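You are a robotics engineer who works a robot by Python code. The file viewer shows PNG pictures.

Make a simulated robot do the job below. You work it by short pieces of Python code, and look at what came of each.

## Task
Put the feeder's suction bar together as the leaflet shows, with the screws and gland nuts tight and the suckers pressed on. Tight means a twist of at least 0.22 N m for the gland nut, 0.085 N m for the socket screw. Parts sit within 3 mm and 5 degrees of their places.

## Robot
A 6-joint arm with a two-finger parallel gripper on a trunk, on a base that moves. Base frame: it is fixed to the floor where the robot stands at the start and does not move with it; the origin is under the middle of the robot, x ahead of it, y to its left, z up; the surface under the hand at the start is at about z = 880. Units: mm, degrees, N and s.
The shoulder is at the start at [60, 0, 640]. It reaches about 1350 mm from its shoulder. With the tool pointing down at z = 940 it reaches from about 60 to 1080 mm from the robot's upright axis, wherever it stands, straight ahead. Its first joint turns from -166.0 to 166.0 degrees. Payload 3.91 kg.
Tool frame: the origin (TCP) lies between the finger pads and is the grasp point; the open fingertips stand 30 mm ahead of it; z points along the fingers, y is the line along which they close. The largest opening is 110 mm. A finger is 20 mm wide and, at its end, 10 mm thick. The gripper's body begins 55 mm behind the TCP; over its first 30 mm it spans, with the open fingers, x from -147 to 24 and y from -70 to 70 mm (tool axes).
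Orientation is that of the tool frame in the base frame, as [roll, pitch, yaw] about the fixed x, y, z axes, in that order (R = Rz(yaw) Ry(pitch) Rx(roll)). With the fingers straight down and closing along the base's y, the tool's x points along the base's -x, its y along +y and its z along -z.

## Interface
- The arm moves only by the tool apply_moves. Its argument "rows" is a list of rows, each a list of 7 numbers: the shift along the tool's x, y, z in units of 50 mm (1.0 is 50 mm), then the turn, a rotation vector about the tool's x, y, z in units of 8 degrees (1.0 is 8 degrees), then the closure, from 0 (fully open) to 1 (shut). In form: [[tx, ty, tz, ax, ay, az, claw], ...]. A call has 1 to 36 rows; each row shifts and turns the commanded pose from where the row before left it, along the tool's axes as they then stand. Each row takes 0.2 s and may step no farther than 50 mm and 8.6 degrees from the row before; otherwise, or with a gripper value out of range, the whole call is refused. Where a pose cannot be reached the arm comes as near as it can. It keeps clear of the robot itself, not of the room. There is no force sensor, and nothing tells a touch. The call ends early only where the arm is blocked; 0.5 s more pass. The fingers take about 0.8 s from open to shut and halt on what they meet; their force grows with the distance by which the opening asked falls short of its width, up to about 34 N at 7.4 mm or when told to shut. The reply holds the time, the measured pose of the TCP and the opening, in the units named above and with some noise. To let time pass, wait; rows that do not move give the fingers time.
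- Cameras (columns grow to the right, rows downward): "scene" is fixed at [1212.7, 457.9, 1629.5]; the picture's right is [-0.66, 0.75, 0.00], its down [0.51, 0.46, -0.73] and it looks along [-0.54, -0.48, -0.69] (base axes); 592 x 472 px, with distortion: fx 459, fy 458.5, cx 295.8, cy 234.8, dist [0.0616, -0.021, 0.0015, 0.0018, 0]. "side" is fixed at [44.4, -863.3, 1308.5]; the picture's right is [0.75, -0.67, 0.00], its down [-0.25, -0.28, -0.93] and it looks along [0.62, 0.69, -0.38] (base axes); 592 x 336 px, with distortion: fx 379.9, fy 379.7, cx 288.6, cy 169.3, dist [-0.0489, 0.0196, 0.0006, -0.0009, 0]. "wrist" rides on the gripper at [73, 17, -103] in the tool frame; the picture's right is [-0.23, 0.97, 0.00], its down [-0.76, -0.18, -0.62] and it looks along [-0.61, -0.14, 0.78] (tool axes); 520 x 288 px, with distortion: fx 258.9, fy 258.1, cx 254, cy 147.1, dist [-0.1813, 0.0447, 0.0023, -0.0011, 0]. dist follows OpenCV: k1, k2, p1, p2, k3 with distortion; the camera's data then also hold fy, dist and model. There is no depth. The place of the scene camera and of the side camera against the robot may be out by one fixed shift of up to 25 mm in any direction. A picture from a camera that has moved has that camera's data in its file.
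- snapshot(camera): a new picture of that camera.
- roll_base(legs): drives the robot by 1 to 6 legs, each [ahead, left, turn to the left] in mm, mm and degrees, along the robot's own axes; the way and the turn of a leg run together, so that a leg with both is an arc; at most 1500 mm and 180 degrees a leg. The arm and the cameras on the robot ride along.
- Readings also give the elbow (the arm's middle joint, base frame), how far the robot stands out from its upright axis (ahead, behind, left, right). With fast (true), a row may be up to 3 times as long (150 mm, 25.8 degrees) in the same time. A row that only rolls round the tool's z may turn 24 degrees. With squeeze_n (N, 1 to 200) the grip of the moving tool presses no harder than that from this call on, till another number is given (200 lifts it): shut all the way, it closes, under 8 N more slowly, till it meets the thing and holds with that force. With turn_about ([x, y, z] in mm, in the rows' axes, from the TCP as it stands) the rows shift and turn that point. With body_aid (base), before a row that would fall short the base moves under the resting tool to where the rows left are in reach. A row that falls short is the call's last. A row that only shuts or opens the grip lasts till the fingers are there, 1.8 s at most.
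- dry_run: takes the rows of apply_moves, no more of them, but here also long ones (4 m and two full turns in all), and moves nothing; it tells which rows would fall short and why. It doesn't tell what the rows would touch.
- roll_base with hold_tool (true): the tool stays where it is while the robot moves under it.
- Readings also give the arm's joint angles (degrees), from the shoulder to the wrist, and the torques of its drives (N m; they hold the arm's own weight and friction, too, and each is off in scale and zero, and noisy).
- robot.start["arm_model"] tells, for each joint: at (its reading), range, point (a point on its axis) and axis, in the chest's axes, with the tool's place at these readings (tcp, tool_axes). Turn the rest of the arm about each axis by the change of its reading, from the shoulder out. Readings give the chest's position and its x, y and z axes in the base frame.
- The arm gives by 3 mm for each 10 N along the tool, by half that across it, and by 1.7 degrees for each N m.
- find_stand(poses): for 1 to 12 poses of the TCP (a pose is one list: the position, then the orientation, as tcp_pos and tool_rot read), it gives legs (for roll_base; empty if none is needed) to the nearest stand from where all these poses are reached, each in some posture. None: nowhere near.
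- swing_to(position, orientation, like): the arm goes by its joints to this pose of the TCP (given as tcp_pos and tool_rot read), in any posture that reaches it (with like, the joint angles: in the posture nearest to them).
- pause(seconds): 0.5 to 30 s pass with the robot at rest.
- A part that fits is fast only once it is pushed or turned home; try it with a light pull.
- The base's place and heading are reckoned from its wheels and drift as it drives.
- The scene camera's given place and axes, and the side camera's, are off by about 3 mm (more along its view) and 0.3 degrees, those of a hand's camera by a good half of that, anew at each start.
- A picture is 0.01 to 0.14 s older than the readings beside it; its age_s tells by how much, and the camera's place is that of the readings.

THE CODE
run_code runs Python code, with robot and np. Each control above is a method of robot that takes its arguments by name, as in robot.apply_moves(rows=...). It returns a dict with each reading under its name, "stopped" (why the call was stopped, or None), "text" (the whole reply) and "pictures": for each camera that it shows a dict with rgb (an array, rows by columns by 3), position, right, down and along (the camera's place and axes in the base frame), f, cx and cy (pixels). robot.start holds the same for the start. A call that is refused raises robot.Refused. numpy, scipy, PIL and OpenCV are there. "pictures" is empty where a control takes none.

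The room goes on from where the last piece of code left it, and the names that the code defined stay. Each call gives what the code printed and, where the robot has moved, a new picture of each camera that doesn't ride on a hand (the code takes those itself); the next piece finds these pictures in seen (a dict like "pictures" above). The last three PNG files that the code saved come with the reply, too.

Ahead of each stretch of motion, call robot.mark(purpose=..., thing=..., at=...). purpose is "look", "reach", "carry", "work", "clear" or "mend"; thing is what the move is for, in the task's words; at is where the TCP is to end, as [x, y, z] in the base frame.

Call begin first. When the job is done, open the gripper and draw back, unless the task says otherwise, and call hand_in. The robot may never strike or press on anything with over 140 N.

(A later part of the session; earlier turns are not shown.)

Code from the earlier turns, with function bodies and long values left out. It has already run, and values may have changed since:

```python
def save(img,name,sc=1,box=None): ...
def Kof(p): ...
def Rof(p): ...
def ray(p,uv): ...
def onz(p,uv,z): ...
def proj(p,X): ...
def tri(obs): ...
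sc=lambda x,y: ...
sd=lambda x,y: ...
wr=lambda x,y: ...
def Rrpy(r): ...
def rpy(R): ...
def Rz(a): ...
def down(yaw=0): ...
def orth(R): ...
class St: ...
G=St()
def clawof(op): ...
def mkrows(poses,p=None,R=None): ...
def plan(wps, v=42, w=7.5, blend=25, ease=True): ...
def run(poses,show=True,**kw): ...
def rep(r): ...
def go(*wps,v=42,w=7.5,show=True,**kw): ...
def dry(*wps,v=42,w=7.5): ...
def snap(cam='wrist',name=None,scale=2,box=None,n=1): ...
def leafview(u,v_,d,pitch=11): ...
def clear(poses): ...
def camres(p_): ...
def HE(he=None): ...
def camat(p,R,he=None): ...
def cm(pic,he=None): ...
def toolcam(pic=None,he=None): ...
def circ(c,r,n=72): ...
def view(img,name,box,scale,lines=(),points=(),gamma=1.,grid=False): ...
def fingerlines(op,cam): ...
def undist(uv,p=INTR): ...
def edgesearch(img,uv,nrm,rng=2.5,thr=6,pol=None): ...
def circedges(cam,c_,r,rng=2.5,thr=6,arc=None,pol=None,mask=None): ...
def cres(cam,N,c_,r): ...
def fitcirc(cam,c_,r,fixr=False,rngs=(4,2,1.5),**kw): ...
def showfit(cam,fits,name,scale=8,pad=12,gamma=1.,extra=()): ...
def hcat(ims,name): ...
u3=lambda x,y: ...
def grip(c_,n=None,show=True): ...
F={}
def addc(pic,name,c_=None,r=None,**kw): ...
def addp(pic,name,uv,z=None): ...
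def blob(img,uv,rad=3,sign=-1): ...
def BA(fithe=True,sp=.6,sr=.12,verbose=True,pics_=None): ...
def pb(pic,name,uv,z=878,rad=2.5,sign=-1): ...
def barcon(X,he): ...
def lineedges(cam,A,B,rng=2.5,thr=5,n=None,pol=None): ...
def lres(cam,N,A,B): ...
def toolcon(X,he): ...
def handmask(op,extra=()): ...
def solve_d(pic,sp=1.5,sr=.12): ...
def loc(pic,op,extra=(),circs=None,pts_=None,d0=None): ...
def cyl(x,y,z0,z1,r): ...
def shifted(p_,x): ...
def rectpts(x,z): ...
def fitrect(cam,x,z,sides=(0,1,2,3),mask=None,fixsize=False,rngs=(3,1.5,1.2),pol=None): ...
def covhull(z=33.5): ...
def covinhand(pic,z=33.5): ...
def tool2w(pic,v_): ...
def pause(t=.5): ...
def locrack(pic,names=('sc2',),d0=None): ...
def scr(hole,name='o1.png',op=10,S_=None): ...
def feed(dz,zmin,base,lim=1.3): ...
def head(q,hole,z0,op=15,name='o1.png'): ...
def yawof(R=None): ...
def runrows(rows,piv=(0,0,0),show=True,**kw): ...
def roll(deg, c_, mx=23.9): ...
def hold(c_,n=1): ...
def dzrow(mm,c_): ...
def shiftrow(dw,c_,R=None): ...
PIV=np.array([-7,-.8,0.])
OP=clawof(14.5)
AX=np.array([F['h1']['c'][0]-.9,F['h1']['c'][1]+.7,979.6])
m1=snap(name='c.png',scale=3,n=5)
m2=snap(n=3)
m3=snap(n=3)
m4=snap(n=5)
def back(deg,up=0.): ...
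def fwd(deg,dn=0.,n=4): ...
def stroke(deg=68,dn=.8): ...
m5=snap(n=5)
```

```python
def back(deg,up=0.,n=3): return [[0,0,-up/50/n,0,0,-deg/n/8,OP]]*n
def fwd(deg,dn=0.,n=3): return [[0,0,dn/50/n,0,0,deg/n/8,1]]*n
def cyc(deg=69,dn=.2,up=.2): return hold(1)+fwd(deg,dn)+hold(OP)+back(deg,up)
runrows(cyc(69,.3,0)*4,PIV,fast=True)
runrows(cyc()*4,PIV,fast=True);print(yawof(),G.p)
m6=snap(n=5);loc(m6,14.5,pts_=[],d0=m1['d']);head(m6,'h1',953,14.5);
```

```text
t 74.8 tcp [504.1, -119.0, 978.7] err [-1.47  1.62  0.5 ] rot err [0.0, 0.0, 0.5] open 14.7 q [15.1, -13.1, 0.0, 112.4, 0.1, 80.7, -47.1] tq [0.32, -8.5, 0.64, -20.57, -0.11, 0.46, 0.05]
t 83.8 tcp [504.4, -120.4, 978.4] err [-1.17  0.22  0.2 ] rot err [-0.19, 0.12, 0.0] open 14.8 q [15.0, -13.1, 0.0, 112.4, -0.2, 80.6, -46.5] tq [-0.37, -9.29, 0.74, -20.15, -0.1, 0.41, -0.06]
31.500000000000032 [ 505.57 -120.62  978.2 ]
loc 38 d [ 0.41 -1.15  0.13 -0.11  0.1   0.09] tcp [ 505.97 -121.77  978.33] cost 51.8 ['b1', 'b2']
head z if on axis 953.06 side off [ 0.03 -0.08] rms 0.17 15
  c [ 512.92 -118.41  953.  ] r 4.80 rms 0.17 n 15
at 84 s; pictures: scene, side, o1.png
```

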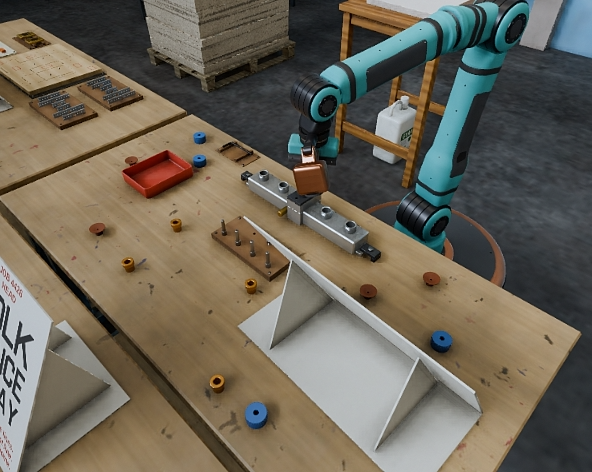

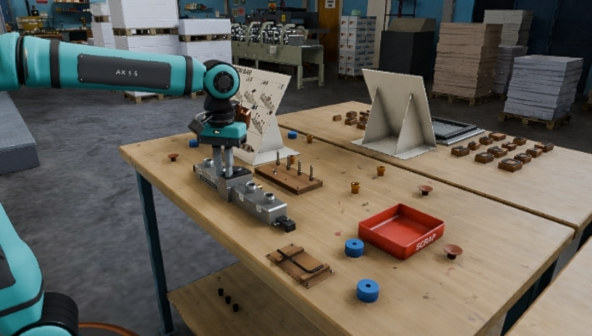

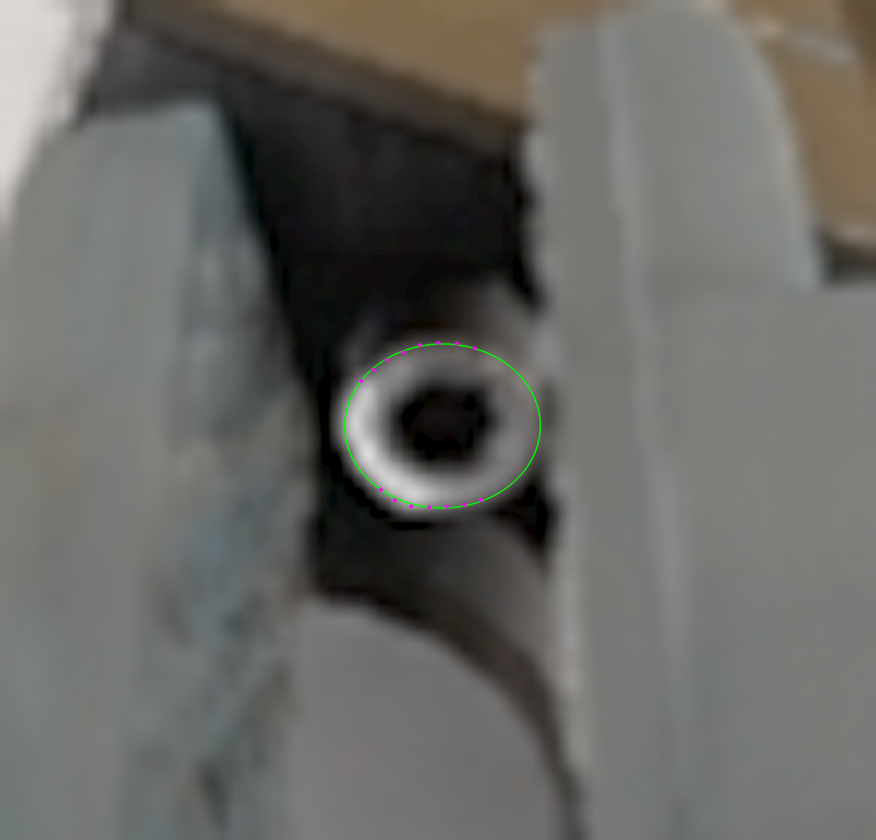

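```python
robot.mark(purpose='reach',thing='socket screw',at=[692.5,-101,929])
go(((505.6,-120.6,1000),None,clawof(18)),((545,-116,1018),down(-2.5),clawof(20)))
n0=snap(name='c.png',scale=3,n=5);loc(n0,20,pts_=[],d0=[0,0,0,0,0,0])
go(((660,-103,995),),((692.3,-101.0,965),),((692.3,-101.0,945),None,clawof(17)))
n1=snap(n=4);locrack(n1,('t11',))
tc=toolcam(n1);c_=cm(n1);f1=fitcirc(c_,F['sc2']['c'],4.8,rngs=(2.5,1.2),pol=(-1,-1,-1),mask=handmask(15));showfit(c_,[f1],'o1.png',10,pad=35);
```

```text
t 85.8 tcp [544.2, -117.6, 1018.0] err [-0.8 -1.6  0. ] rot err [-0.2, -0.09, -0.1] open 19.8 q [13.5, -9.7, 0.0, 105.4, -0.1, 84.1, -11.0] tq [-1.22, -12.94, 0.56, -20.21, -0.41, 0.23, -0.08]
loc 39 d [ 0.46 -2.06 -0.49 -0.2   0.02 -0.09] tcp [ 545.46 -118.06 1017.51] cost 25.2 ['b1', 'b2', 'b3', 'b4']
t 87.7 tcp [691.4, -99.3, 944.6] err [-0.9  1.7 -0.4] rot err [0.1, -0.1, 0.0] open 16.8 q [9.1, 4.3, 0.0, 98.5, 0.1, 77.0, -6.6] tq [-0.36, -28.13, 0.97, -20.28, -0.23, 0.25, -0.01]
d [ 0.09 -0.17 -0.07 -0.07  0.05  0.1 ] tcp [ 692.39 -101.17  944.93]
  c [ 687.35 -102.2   902.97] r 4.74 rms 0.50 n 34
at 88 s; pictures: scene, side, c.png, o1.png
```

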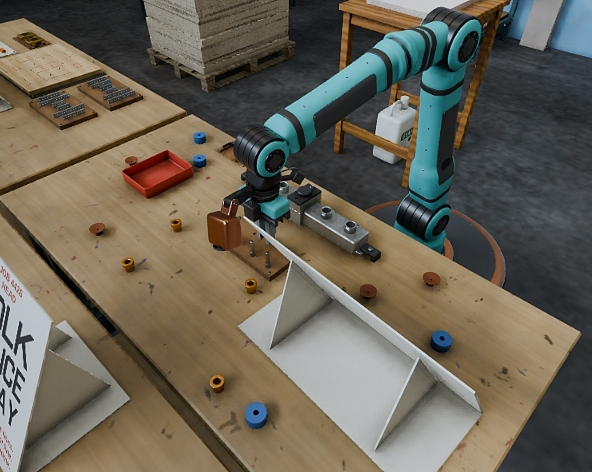

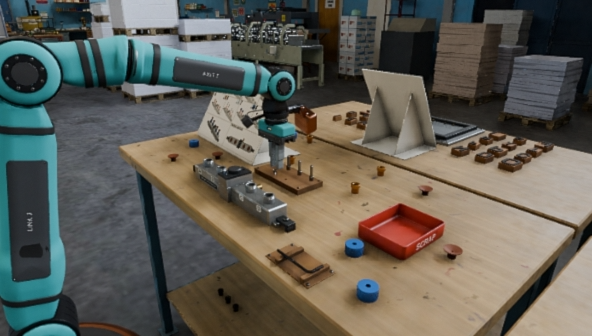

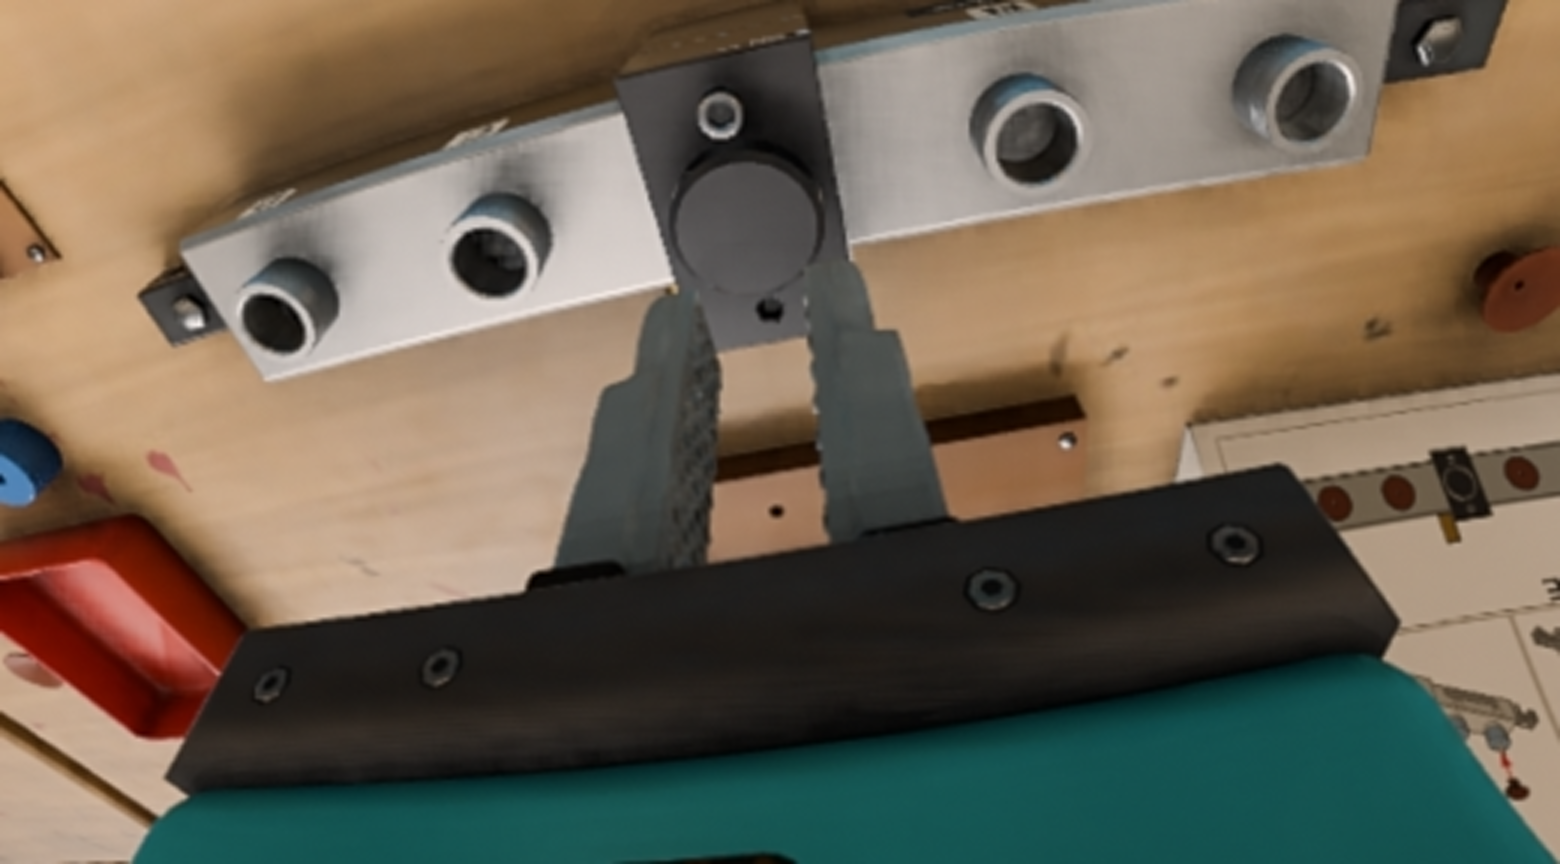

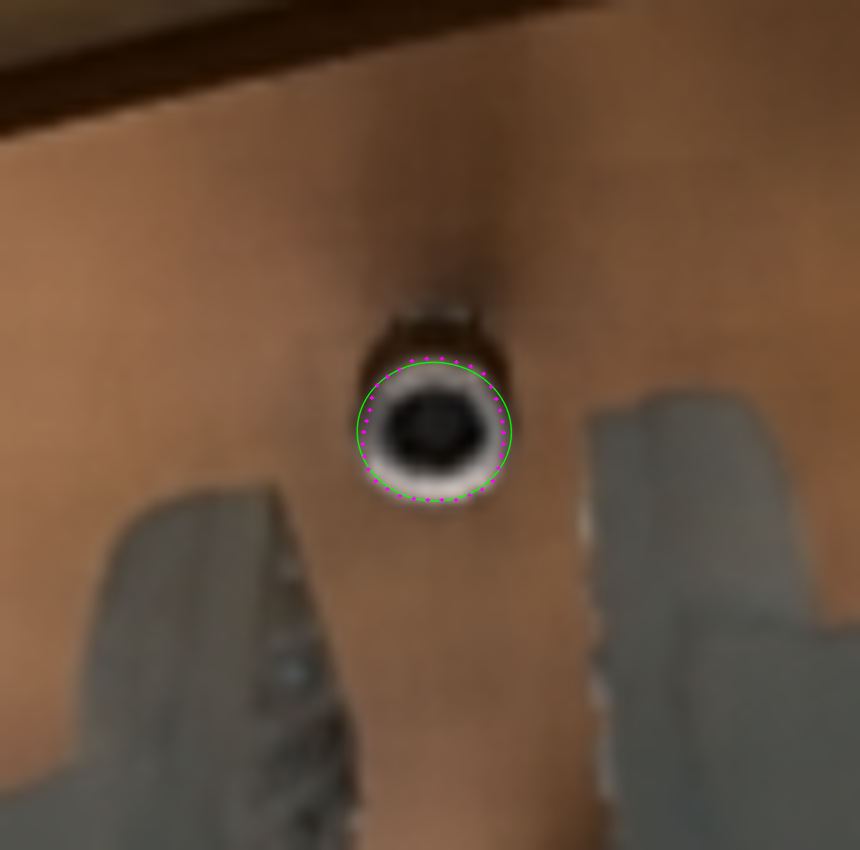

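```python
go(((693.3,-101.6,930),),v=10)
n2=snap(n=4)
tc=toolcam(n2);f1=fitcirc(tc,[6.5,-.7,26],4.8,fixr=True,rngs=(2.5,1.2),pol=(-1,-1,-1),mask=handmask(15));im1=showfit(tc,[f1],None,10,pad=30)
cn=cm(n0);k=fitcirc(cn,[*F['h2']['c'][:2],944.2],3.5,rngs=(1.5,1),pol=(1,1,1),fixr=True);print(k['c']-F['h2']['c']);im2=showfit(cn,[k],None,14,pad=12,gamma=.6)
kd=fitcirc(cn,[540,-119.5,954.2],16,rngs=(1.5,1.2));print(kd['c']-F['well']['c'],kd['r'])
x,E,rm=fitrect(cn,[540.1,-119.8,-2.66,37.4,22],944.2,sides=(0,1,2,3),fixsize=True,mask=handmask(20));print('cover',x,rm)
head(n0,'h1',953,20,None)
hcat([im1,im2],'o1.png')
```

```text
t 88.8 tcp [691.3, -102.2, 929.5] err [-2.  -0.6 -0.5] rot err [0.1, -0.1, 0.0] open 16.8 q [9.2, 4.6, 0.0, 99.6, 0.1, 75.4, -6.8] tq [-0.76, -28.16, 0.82, -20.51, -0.32, 0.36, 0.04]
  c [ 6.51  0.77 26.  ] r 4.80 rms 0.22 n 37
[-0.56 -1.35  4.99]
  c [ 566.24 -122.2   944.2 ] r 3.50 rms 0.34 n 19
[-0.25 -0.8  15.  ] 16.050135039740905
cover [ 538.92 -120.15   -3.98   37.4    22.  ] 0.1531706082386323
head z if on axis 954.14 side off [0.03 0.05] rms 0.23 34
at 89 s; pictures: scene, side, o1.png
```

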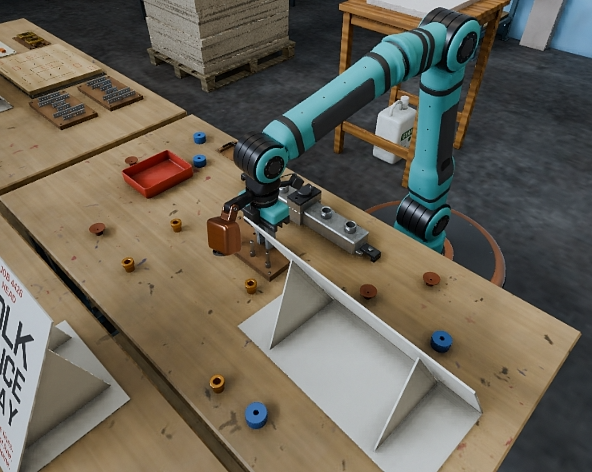

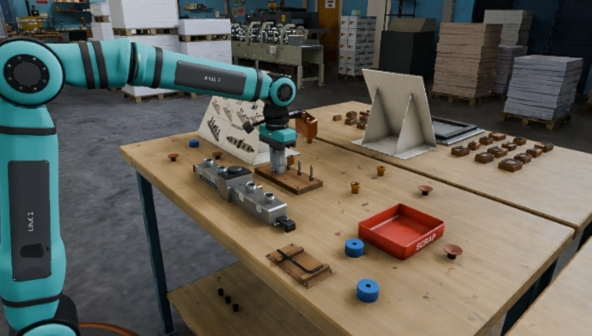

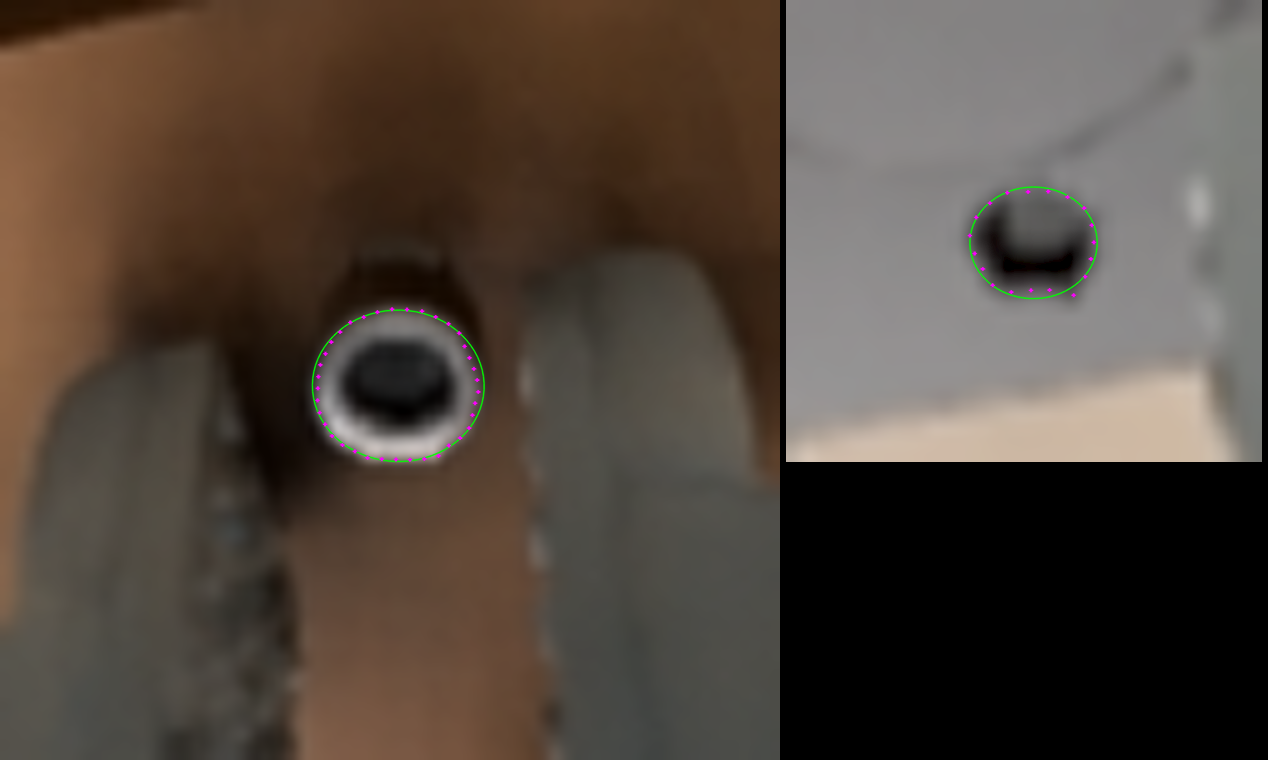

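```python
run([(G.p+[0,1.1,0],G.R,G.c),(G.p+[0,1.1,0],G.R,1)])
n3=snap(n=3)
robot.mark(purpose='carry',thing='socket screw',at=[573,-121,981])
go(((693.3,-100.5,955),),v=14,show=False)
go(((670,-105,1000),),((590,-119,1010),),((572.8,-121.4,1005),),((572.8,-121.4,996),))
n4=snap(n=6);loc(n4,10,pts_=[],d0=[0,0,0,0,0,0])
for q in(n3,n4):
    fh=fitcirc(toolcam(q),[6.5,-.7,26],4.77,fixr=True,rngs=(1.5,1),pol=(-1,-1,-1),arc=(180,60));print(fh['c'])
tc=toolcam(n4);sx,sy=fh['c'][:2];ck=cm(n4);print(tool2w(n4,[sx,sy,48])-F['h2']['c'])
L_=[proj(tc,circ([sx,sy,26],5)),proj(tc,circ([sx,sy,48],3)),proj(ck,circ([566.35,-122.25,944.2],3.45))]
hcat([view(n3['rgb'],None,(235,65,275,115),12,gamma=.6),view(n4['rgb'],None,(235,65,275,115),12,L_,gamma=.6),view(n4['rgb'],None,(235,65,275,115),12,gamma=.6)],'o1.png')
```

```text
t 89.5 tcp [692.0, -101.1, 929.5] err [-1.3 -0.6 -0.5] rot err [0.1, -0.0, -0.0] open 8.4 q [9.1, 4.6, 0.0, 99.6, 0.1, 75.5, -6.6] tq [-1.1, -27.57, 0.75, -20.69, -0.22, 0.34, -0.04]
t 92.0 tcp [572.7, -120.3, 994.7] err [-0.1  1.1 -1.3] rot err [0.1, -0.0, -0.0] open 8.4 q [13.3, -6.8, 0.0, 105.0, 0.2, 81.6, -10.9] tq [-0.16, -16.73, 0.55, -20.46, -0.34, 0.21, -0.01]
loc 43 d [ 2.21 -0.34 -1.63  0.08  0.01 -0.  ] tcp [ 575.01 -121.74  994.37] cost 36.0 ['b1', 'b2', 'b3']
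[ 6.86 -0.85 26.  ]
[ 5.41 -0.43 26.  ]
[ 2.78 -1.01  7.17]
at 92 s; pictures: scene, side, o1.png
```

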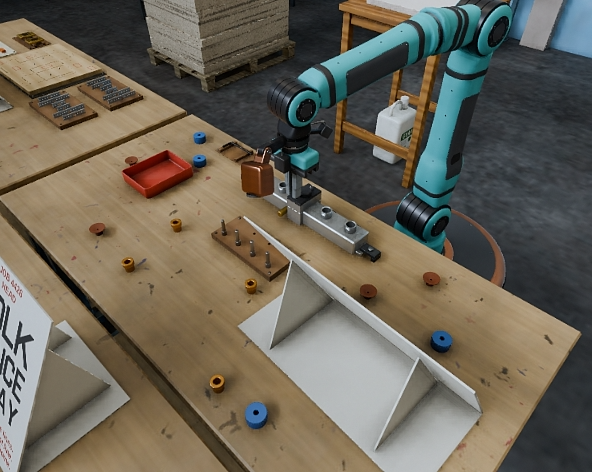

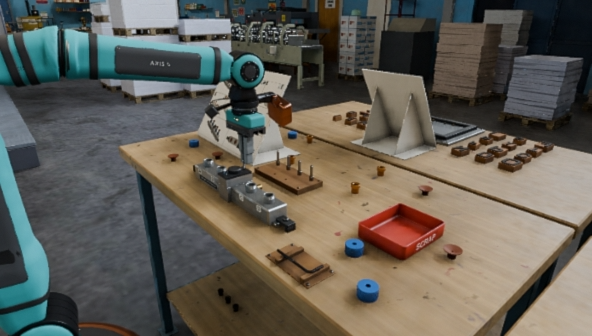

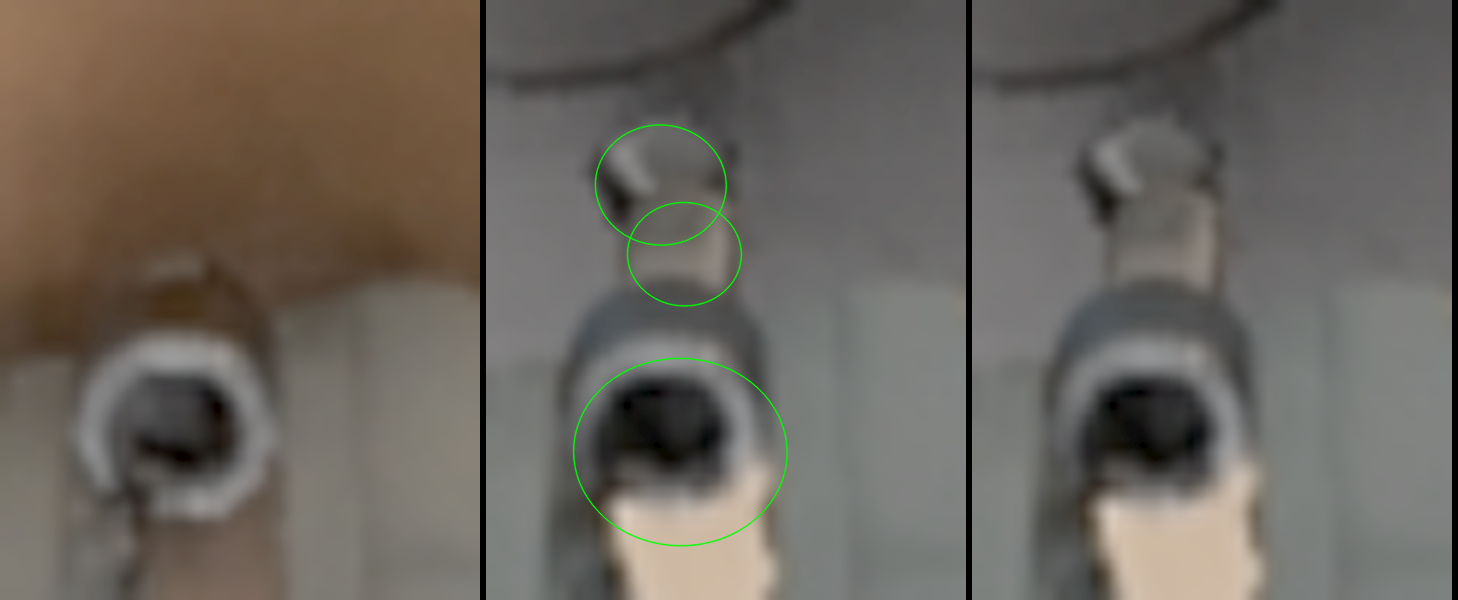

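```python
SX=np.array([6.86,-.85,48.])
run([(G.p+[-1.5,-.4,-.2],G.R,1)])
n5=scr('h2')
```

```text
t 92.9 tcp [571.1, -121.2, 995.6] err [-0.2  0.6 -0.2] rot err [0.1, -0.0, -0.0] open 8.4 q [13.4, -7.0, 0.0, 105.2, 0.2, 81.6, -11.0] tq [-0.12, -15.77, 0.97, -21.0, -0.24, 0.37, -0.05]
loc 44 d [ 1.17 -0.27 -0.89  0.05  0.01 -0.  ] tcp [ 572.47 -122.07  994.91] cost 37.4 ['b1', 'b2', 'b3', 'b4']
tip-hole [-1.23 -1.73  7.71]
at 93 s; pictures: scene, side, o1.png
```

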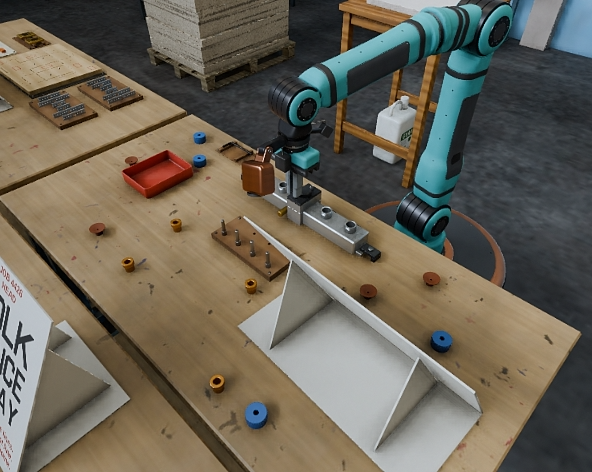

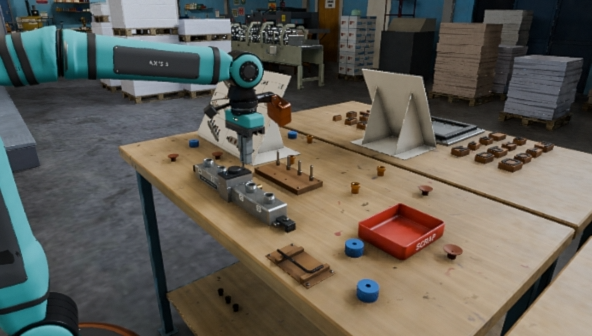

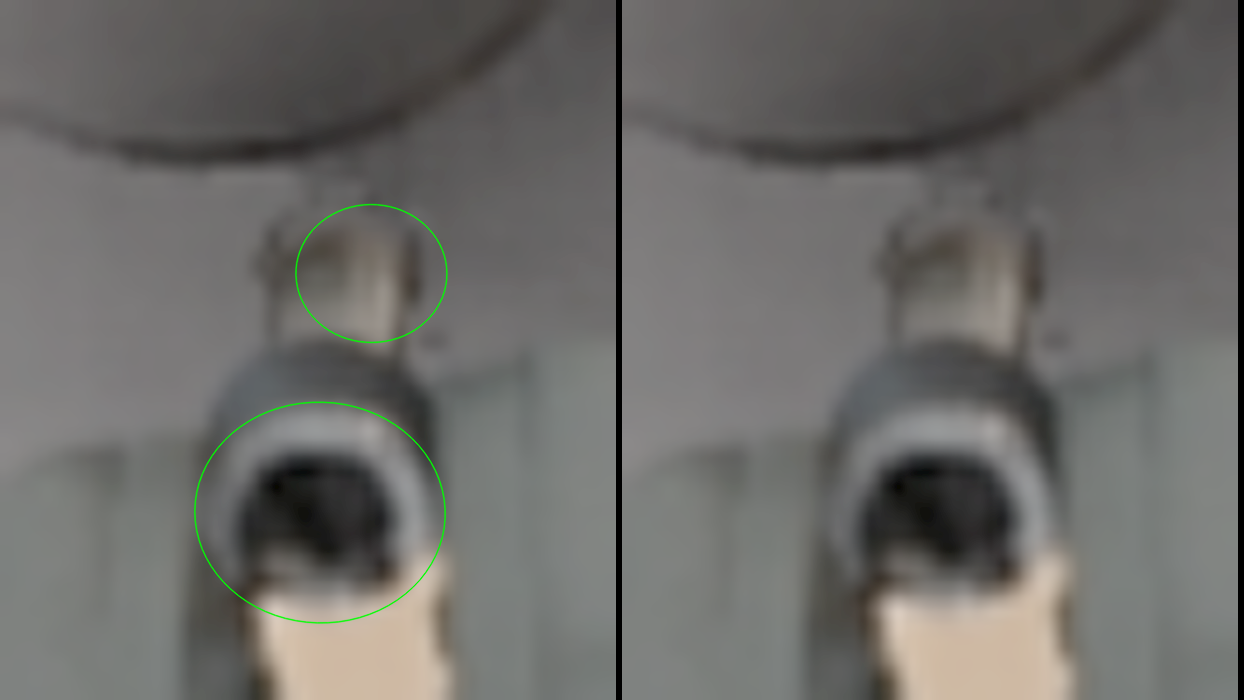

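```python
p0=G.p+[.75,0,0]
run([(p0-[0,0,.5],G.R,1),(p0-[0,0,3],G.R,1),(p0-[0,0,5.8],G.R,1)])
n6=scr('h2')
```

```text
t 93.9 tcp [572.2, -120.4, 990.9] err [0.15 1.4  0.9 ] rot err [0.1, -0.0, -0.0] open 8.4 q [13.3, -7.0, 0.0, 105.7, 0.2, 81.1, -10.9] tq [-0.01, -16.89, 0.97, -20.59, -0.25, 0.32, -0.07]
loc 45 d [ 0.95  0.29 -0.39  0.06  0.02 -0.04] tcp [ 573.   -121.51  989.61] cost 39.2 ['b1', 'b2', 'b3', 'b4']
tip-hole [-0.7  -1.15  2.4 ]
at 94 s; pictures: scene, side, o1.png
```

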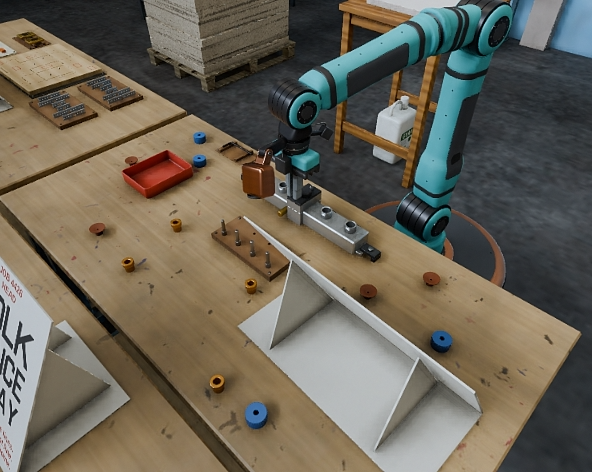

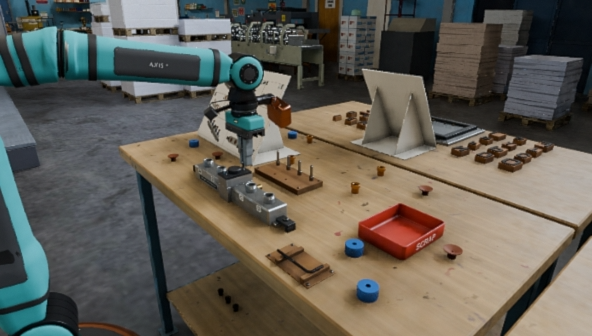

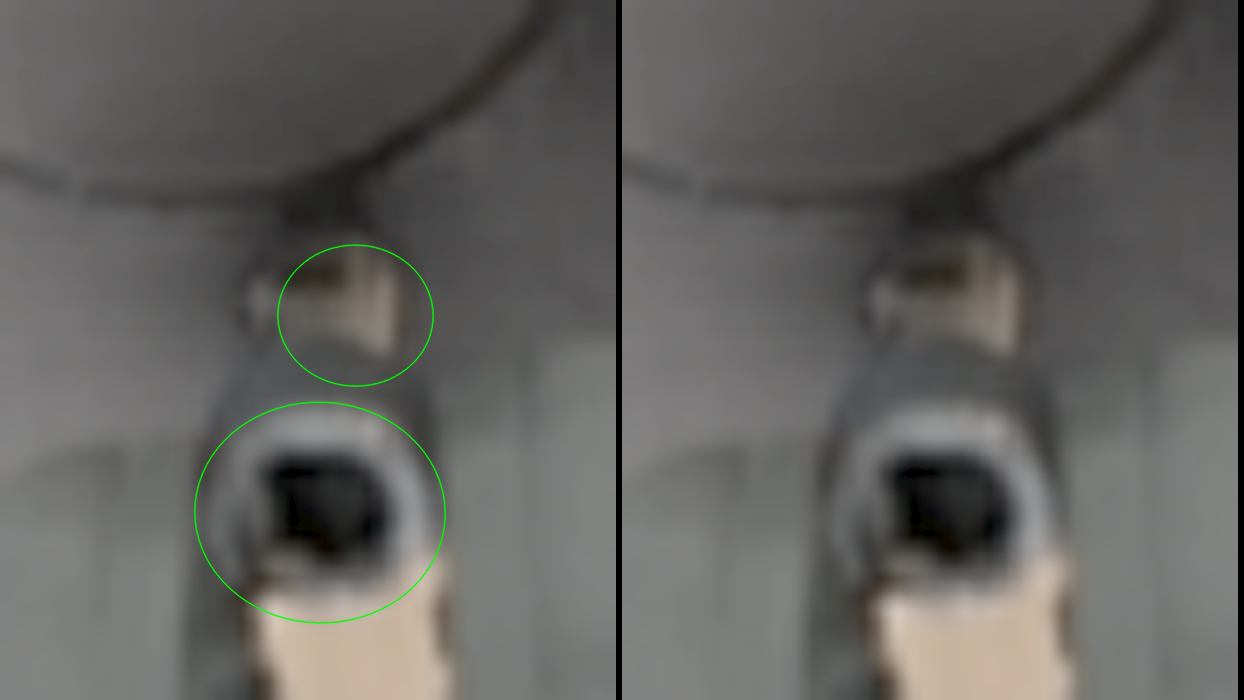

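```python
run([(G.p+[.6,1.0,-1.2],G.R,1)])
n7=scr('h2')
```

```text
t 94.5 tcp [571.5, -119.8, 988.1] err [-1.15  1.   -0.7 ] rot err [0.1, -0.0, -0.0] open 8.4 q [13.3, -6.9, 0.0, 105.8, 0.1, 80.9, -10.8] tq [-0.87, -15.8, 0.59, -20.48, -0.37, 0.24, 0.03]
loc 46 d [ 0.26 -0.64 -0.26  0.05  0.02 -0.07] tcp [ 572.91 -121.44  988.54] cost 36.3 ['b1', 'b2', 'b3', 'b4']
tip-hole [-0.8  -1.09  1.34]
at 94 s; pictures: scene, side, o1.png
```

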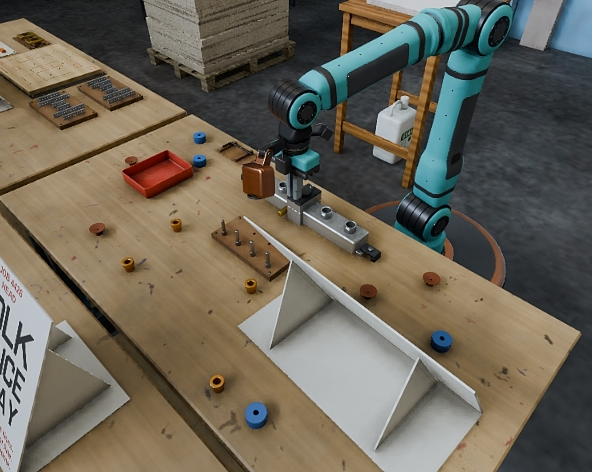

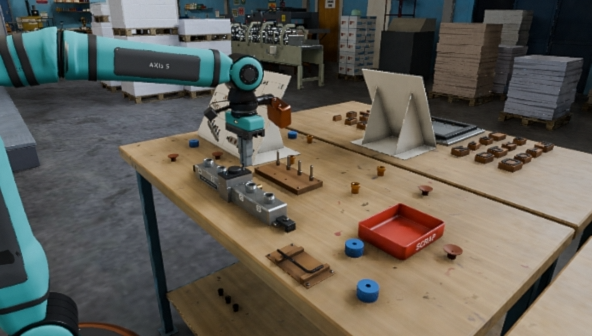

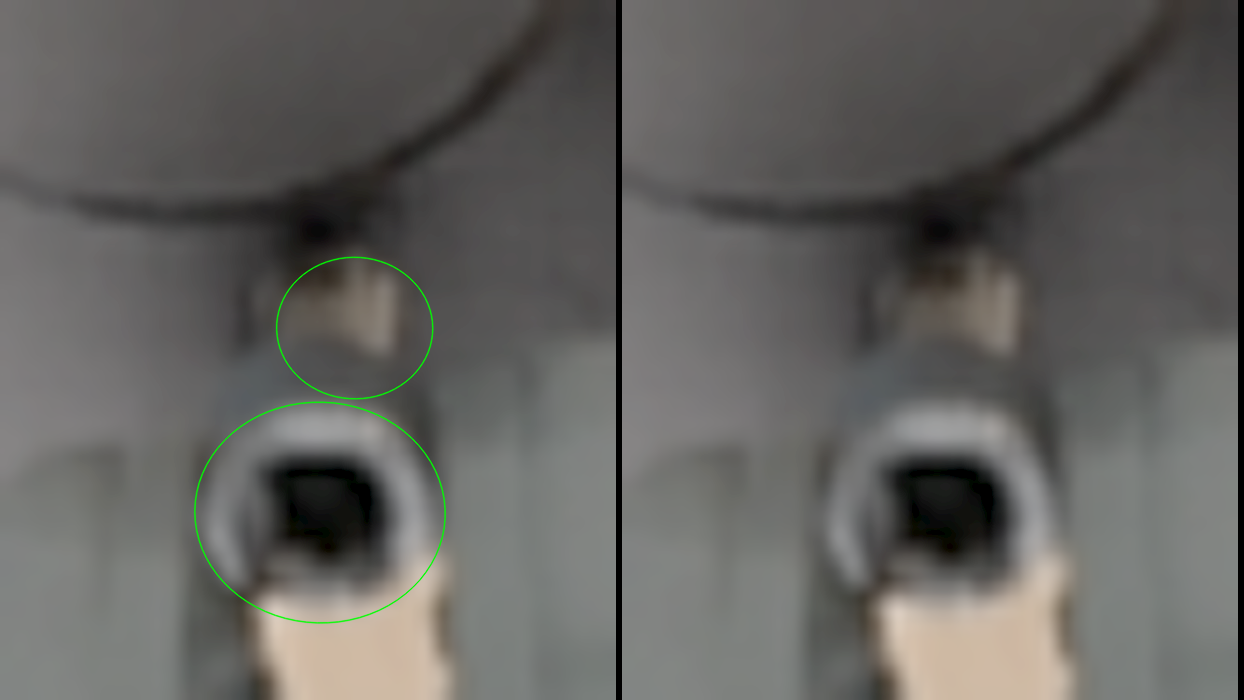

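```python
run([(G.p+[.7,1.0,-.3],G.R,1)])
n8=scr('h2')
```

```text
t 95.0 tcp [571.8, -119.5, 989.2] err [-1.55  0.3   0.7 ] rot err [0.1, -0.0, -0.0] open 8.4 q [13.2, -6.9, 0.0, 105.7, 0.1, 80.9, -10.7] tq [-1.03, -15.99, 0.51, -21.19, -0.28, 0.33, 0.01]
loc 47 d [ 0.59 -0.67 -0.31  0.04  0.03 -0.06] tcp [ 573.94 -120.47  988.19] cost 41.9 ['b1', 'b2', 'b3', 'b4']
tip-hole [ 0.23 -0.13  0.99]
at 95 s; pictures: scene, side, o1.png
```

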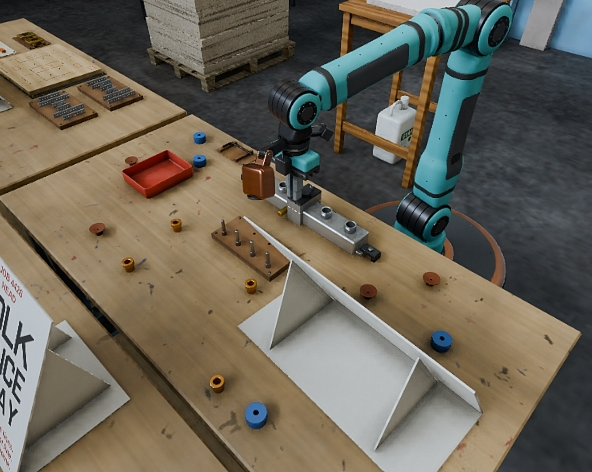

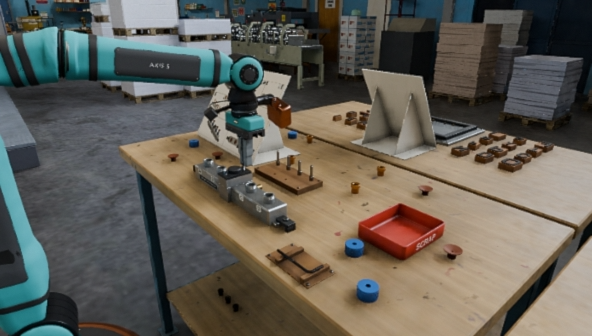

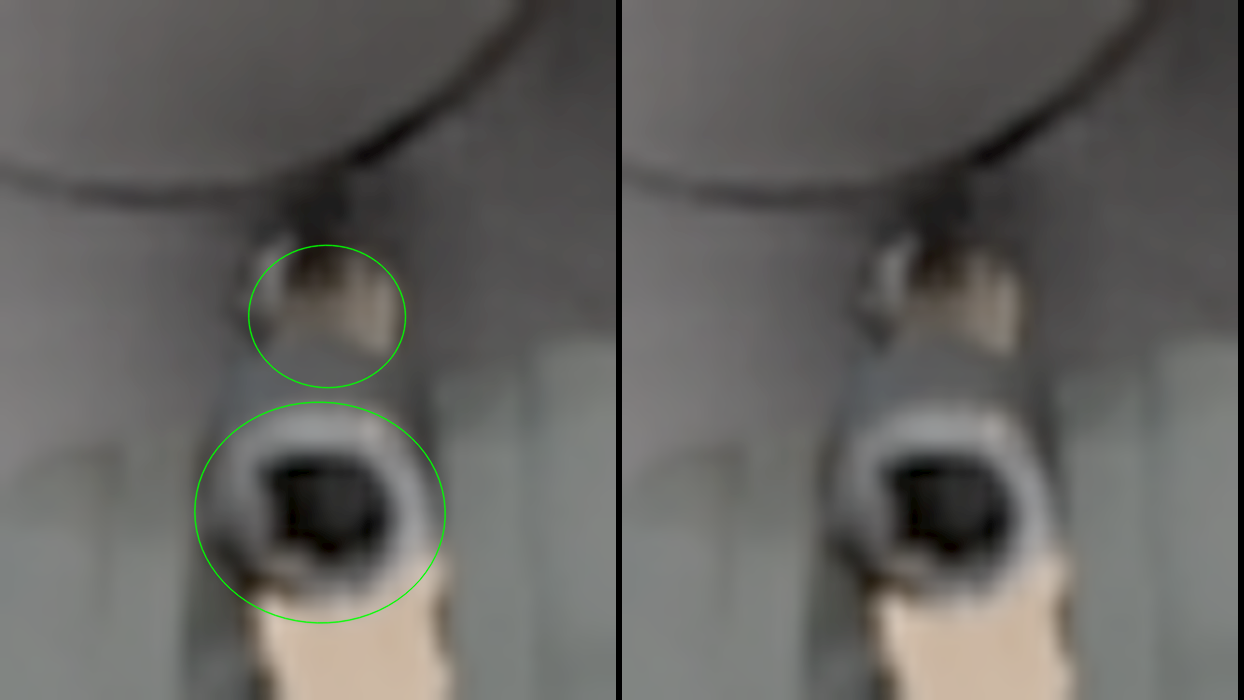

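```python
p0=G.p.copy()
r=run([(p0-[0,0,2],G.R,1),(p0-[0,0,4.3],G.R,1)])
if r['joint torques'][3]<-19.3: r=run([(p0-[0,0,6.2],G.R,1),(p0-[0,0,8],G.R,1)])
n9=scr('h2')
```

```text
t 95.8 tcp [573.1, -120.5, 984.2] err [-0.25 -0.7   0.  ] rot err [0.1, -0.1, 0.0] open 8.4 q [13.2, -6.9, 0.0, 106.2, 0.2, 80.4, -10.8] tq [0.29, -16.66, 0.68, -19.35, -0.32, 0.65, -0.01]
t 96.5 tcp [572.4, -120.3, 979.6] err [-0.95 -0.5  -0.9 ] rot err [0.09, -0.2, 0.0] open 8.4 q [13.2, -6.9, 0.0, 106.6, 0.2, 79.9, -10.8] tq [-0.6, -17.48, 0.69, -18.45, -0.52, 1.33, 0.02]
loc 48 d [ 0.41 -0.89 -0.3   0.05  0.   -0.03] tcp [ 573.76 -120.69  980.2 ] cost 43.7 ['b1', 'b2', 'b3', 'b4']
tip-hole [ 0.07 -0.34 -7.  ]
at 96 s; pictures: scene, side, o1.png
```

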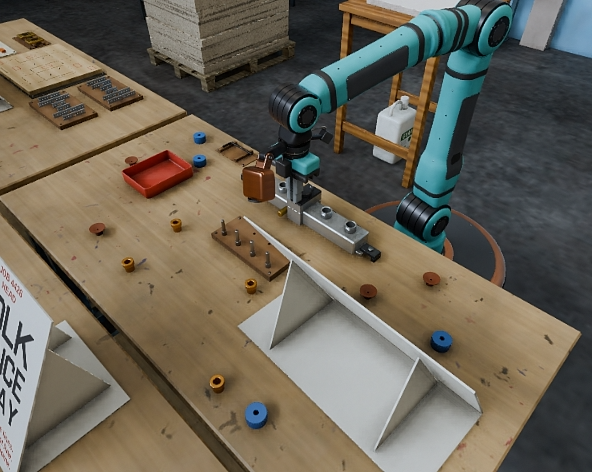

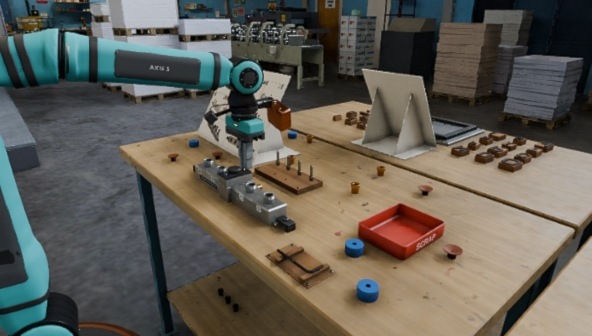

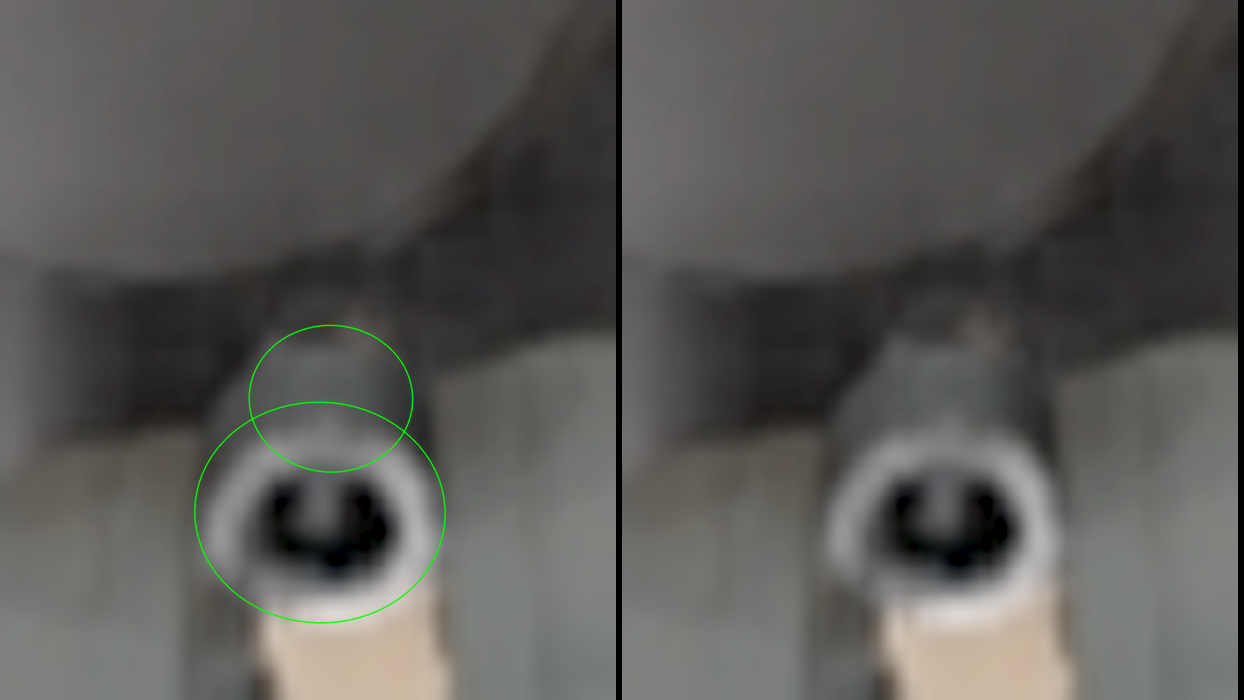

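```python
robot.mark(purpose='work',thing='socket screw',at=[573.5,-120.3,979])
runrows(hold(OP))
o0=snap(n=5);loc(o0,14.5,pts_=[],d0=n9['d']);head(o0,'h2',955,14.5,'o2.png')
PIV=np.array([7,-.8,0.])
AX=np.array([F['h2']['c'][0]-.4,F['h2']['c'][1]+.4,979.6])
runrows(shiftrow(AX-(G.p+G.R@PIV),OP)+roll(-34,OP,17.5),PIV,fast=True);print(yawof())
o1_=snap(name='c.png',scale=3,n=5);loc(o1_,14.5,pts_=[],d0=[0,0,0,0,0,0]);head(o1_,'h2',955,14.5);
```

```text
t 97.0 tcp [571.9, -120.4, 979.5] err [-1.45 -0.6  -1.  ] rot err [-0.2, -0.09, -0.0] open 14.6 q [13.1, -6.8, 0.0, 106.5, -0.2, 80.2, -10.6] tq [-1.03, -15.9, 0.97, -20.58, -0.38, 0.38, 0.01]
loc 49 d [-0.39 -1.04 -0.19 -0.26  0.02 -0.03] tcp [ 572.96 -120.84  980.31] cost 49.6 ['b1', 'b2', 'b3', 'b4']
head z if on axis 955.38 side off [-0.11 -0.33] rms 0.40 28
  c [ 566.89 -121.25  955.  ] r 4.80 rms 0.40 n 28
t 98.2 tcp [571.0, -115.1, 979.3] err [-0.95  1.01 -0.3 ] rot err [-0.22, -0.02, 0.0] open 14.6 q [12.6, -7.0, 0.0, 106.8, -0.2, 80.0, -44.1] tq [0.05, -15.82, 0.84, -20.75, -0.13, 0.34, -0.01]
31.500000000000014
loc 50 d [ 0.7  -1.02 -0.62 -0.2   0.03 -0.01] tcp [ 572.65 -117.13  978.98] cost 35.9 ['b2', 'b3', 'b4']
head z if on axis 954.86 side off [ 0.06 -0.22] rms 0.29 11
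  c [ 566.79 -121.09  955.  ] r 4.80 rms 0.29 n 11
at 98 s; pictures: scene, side, o2.png, c.png, o1.png
```

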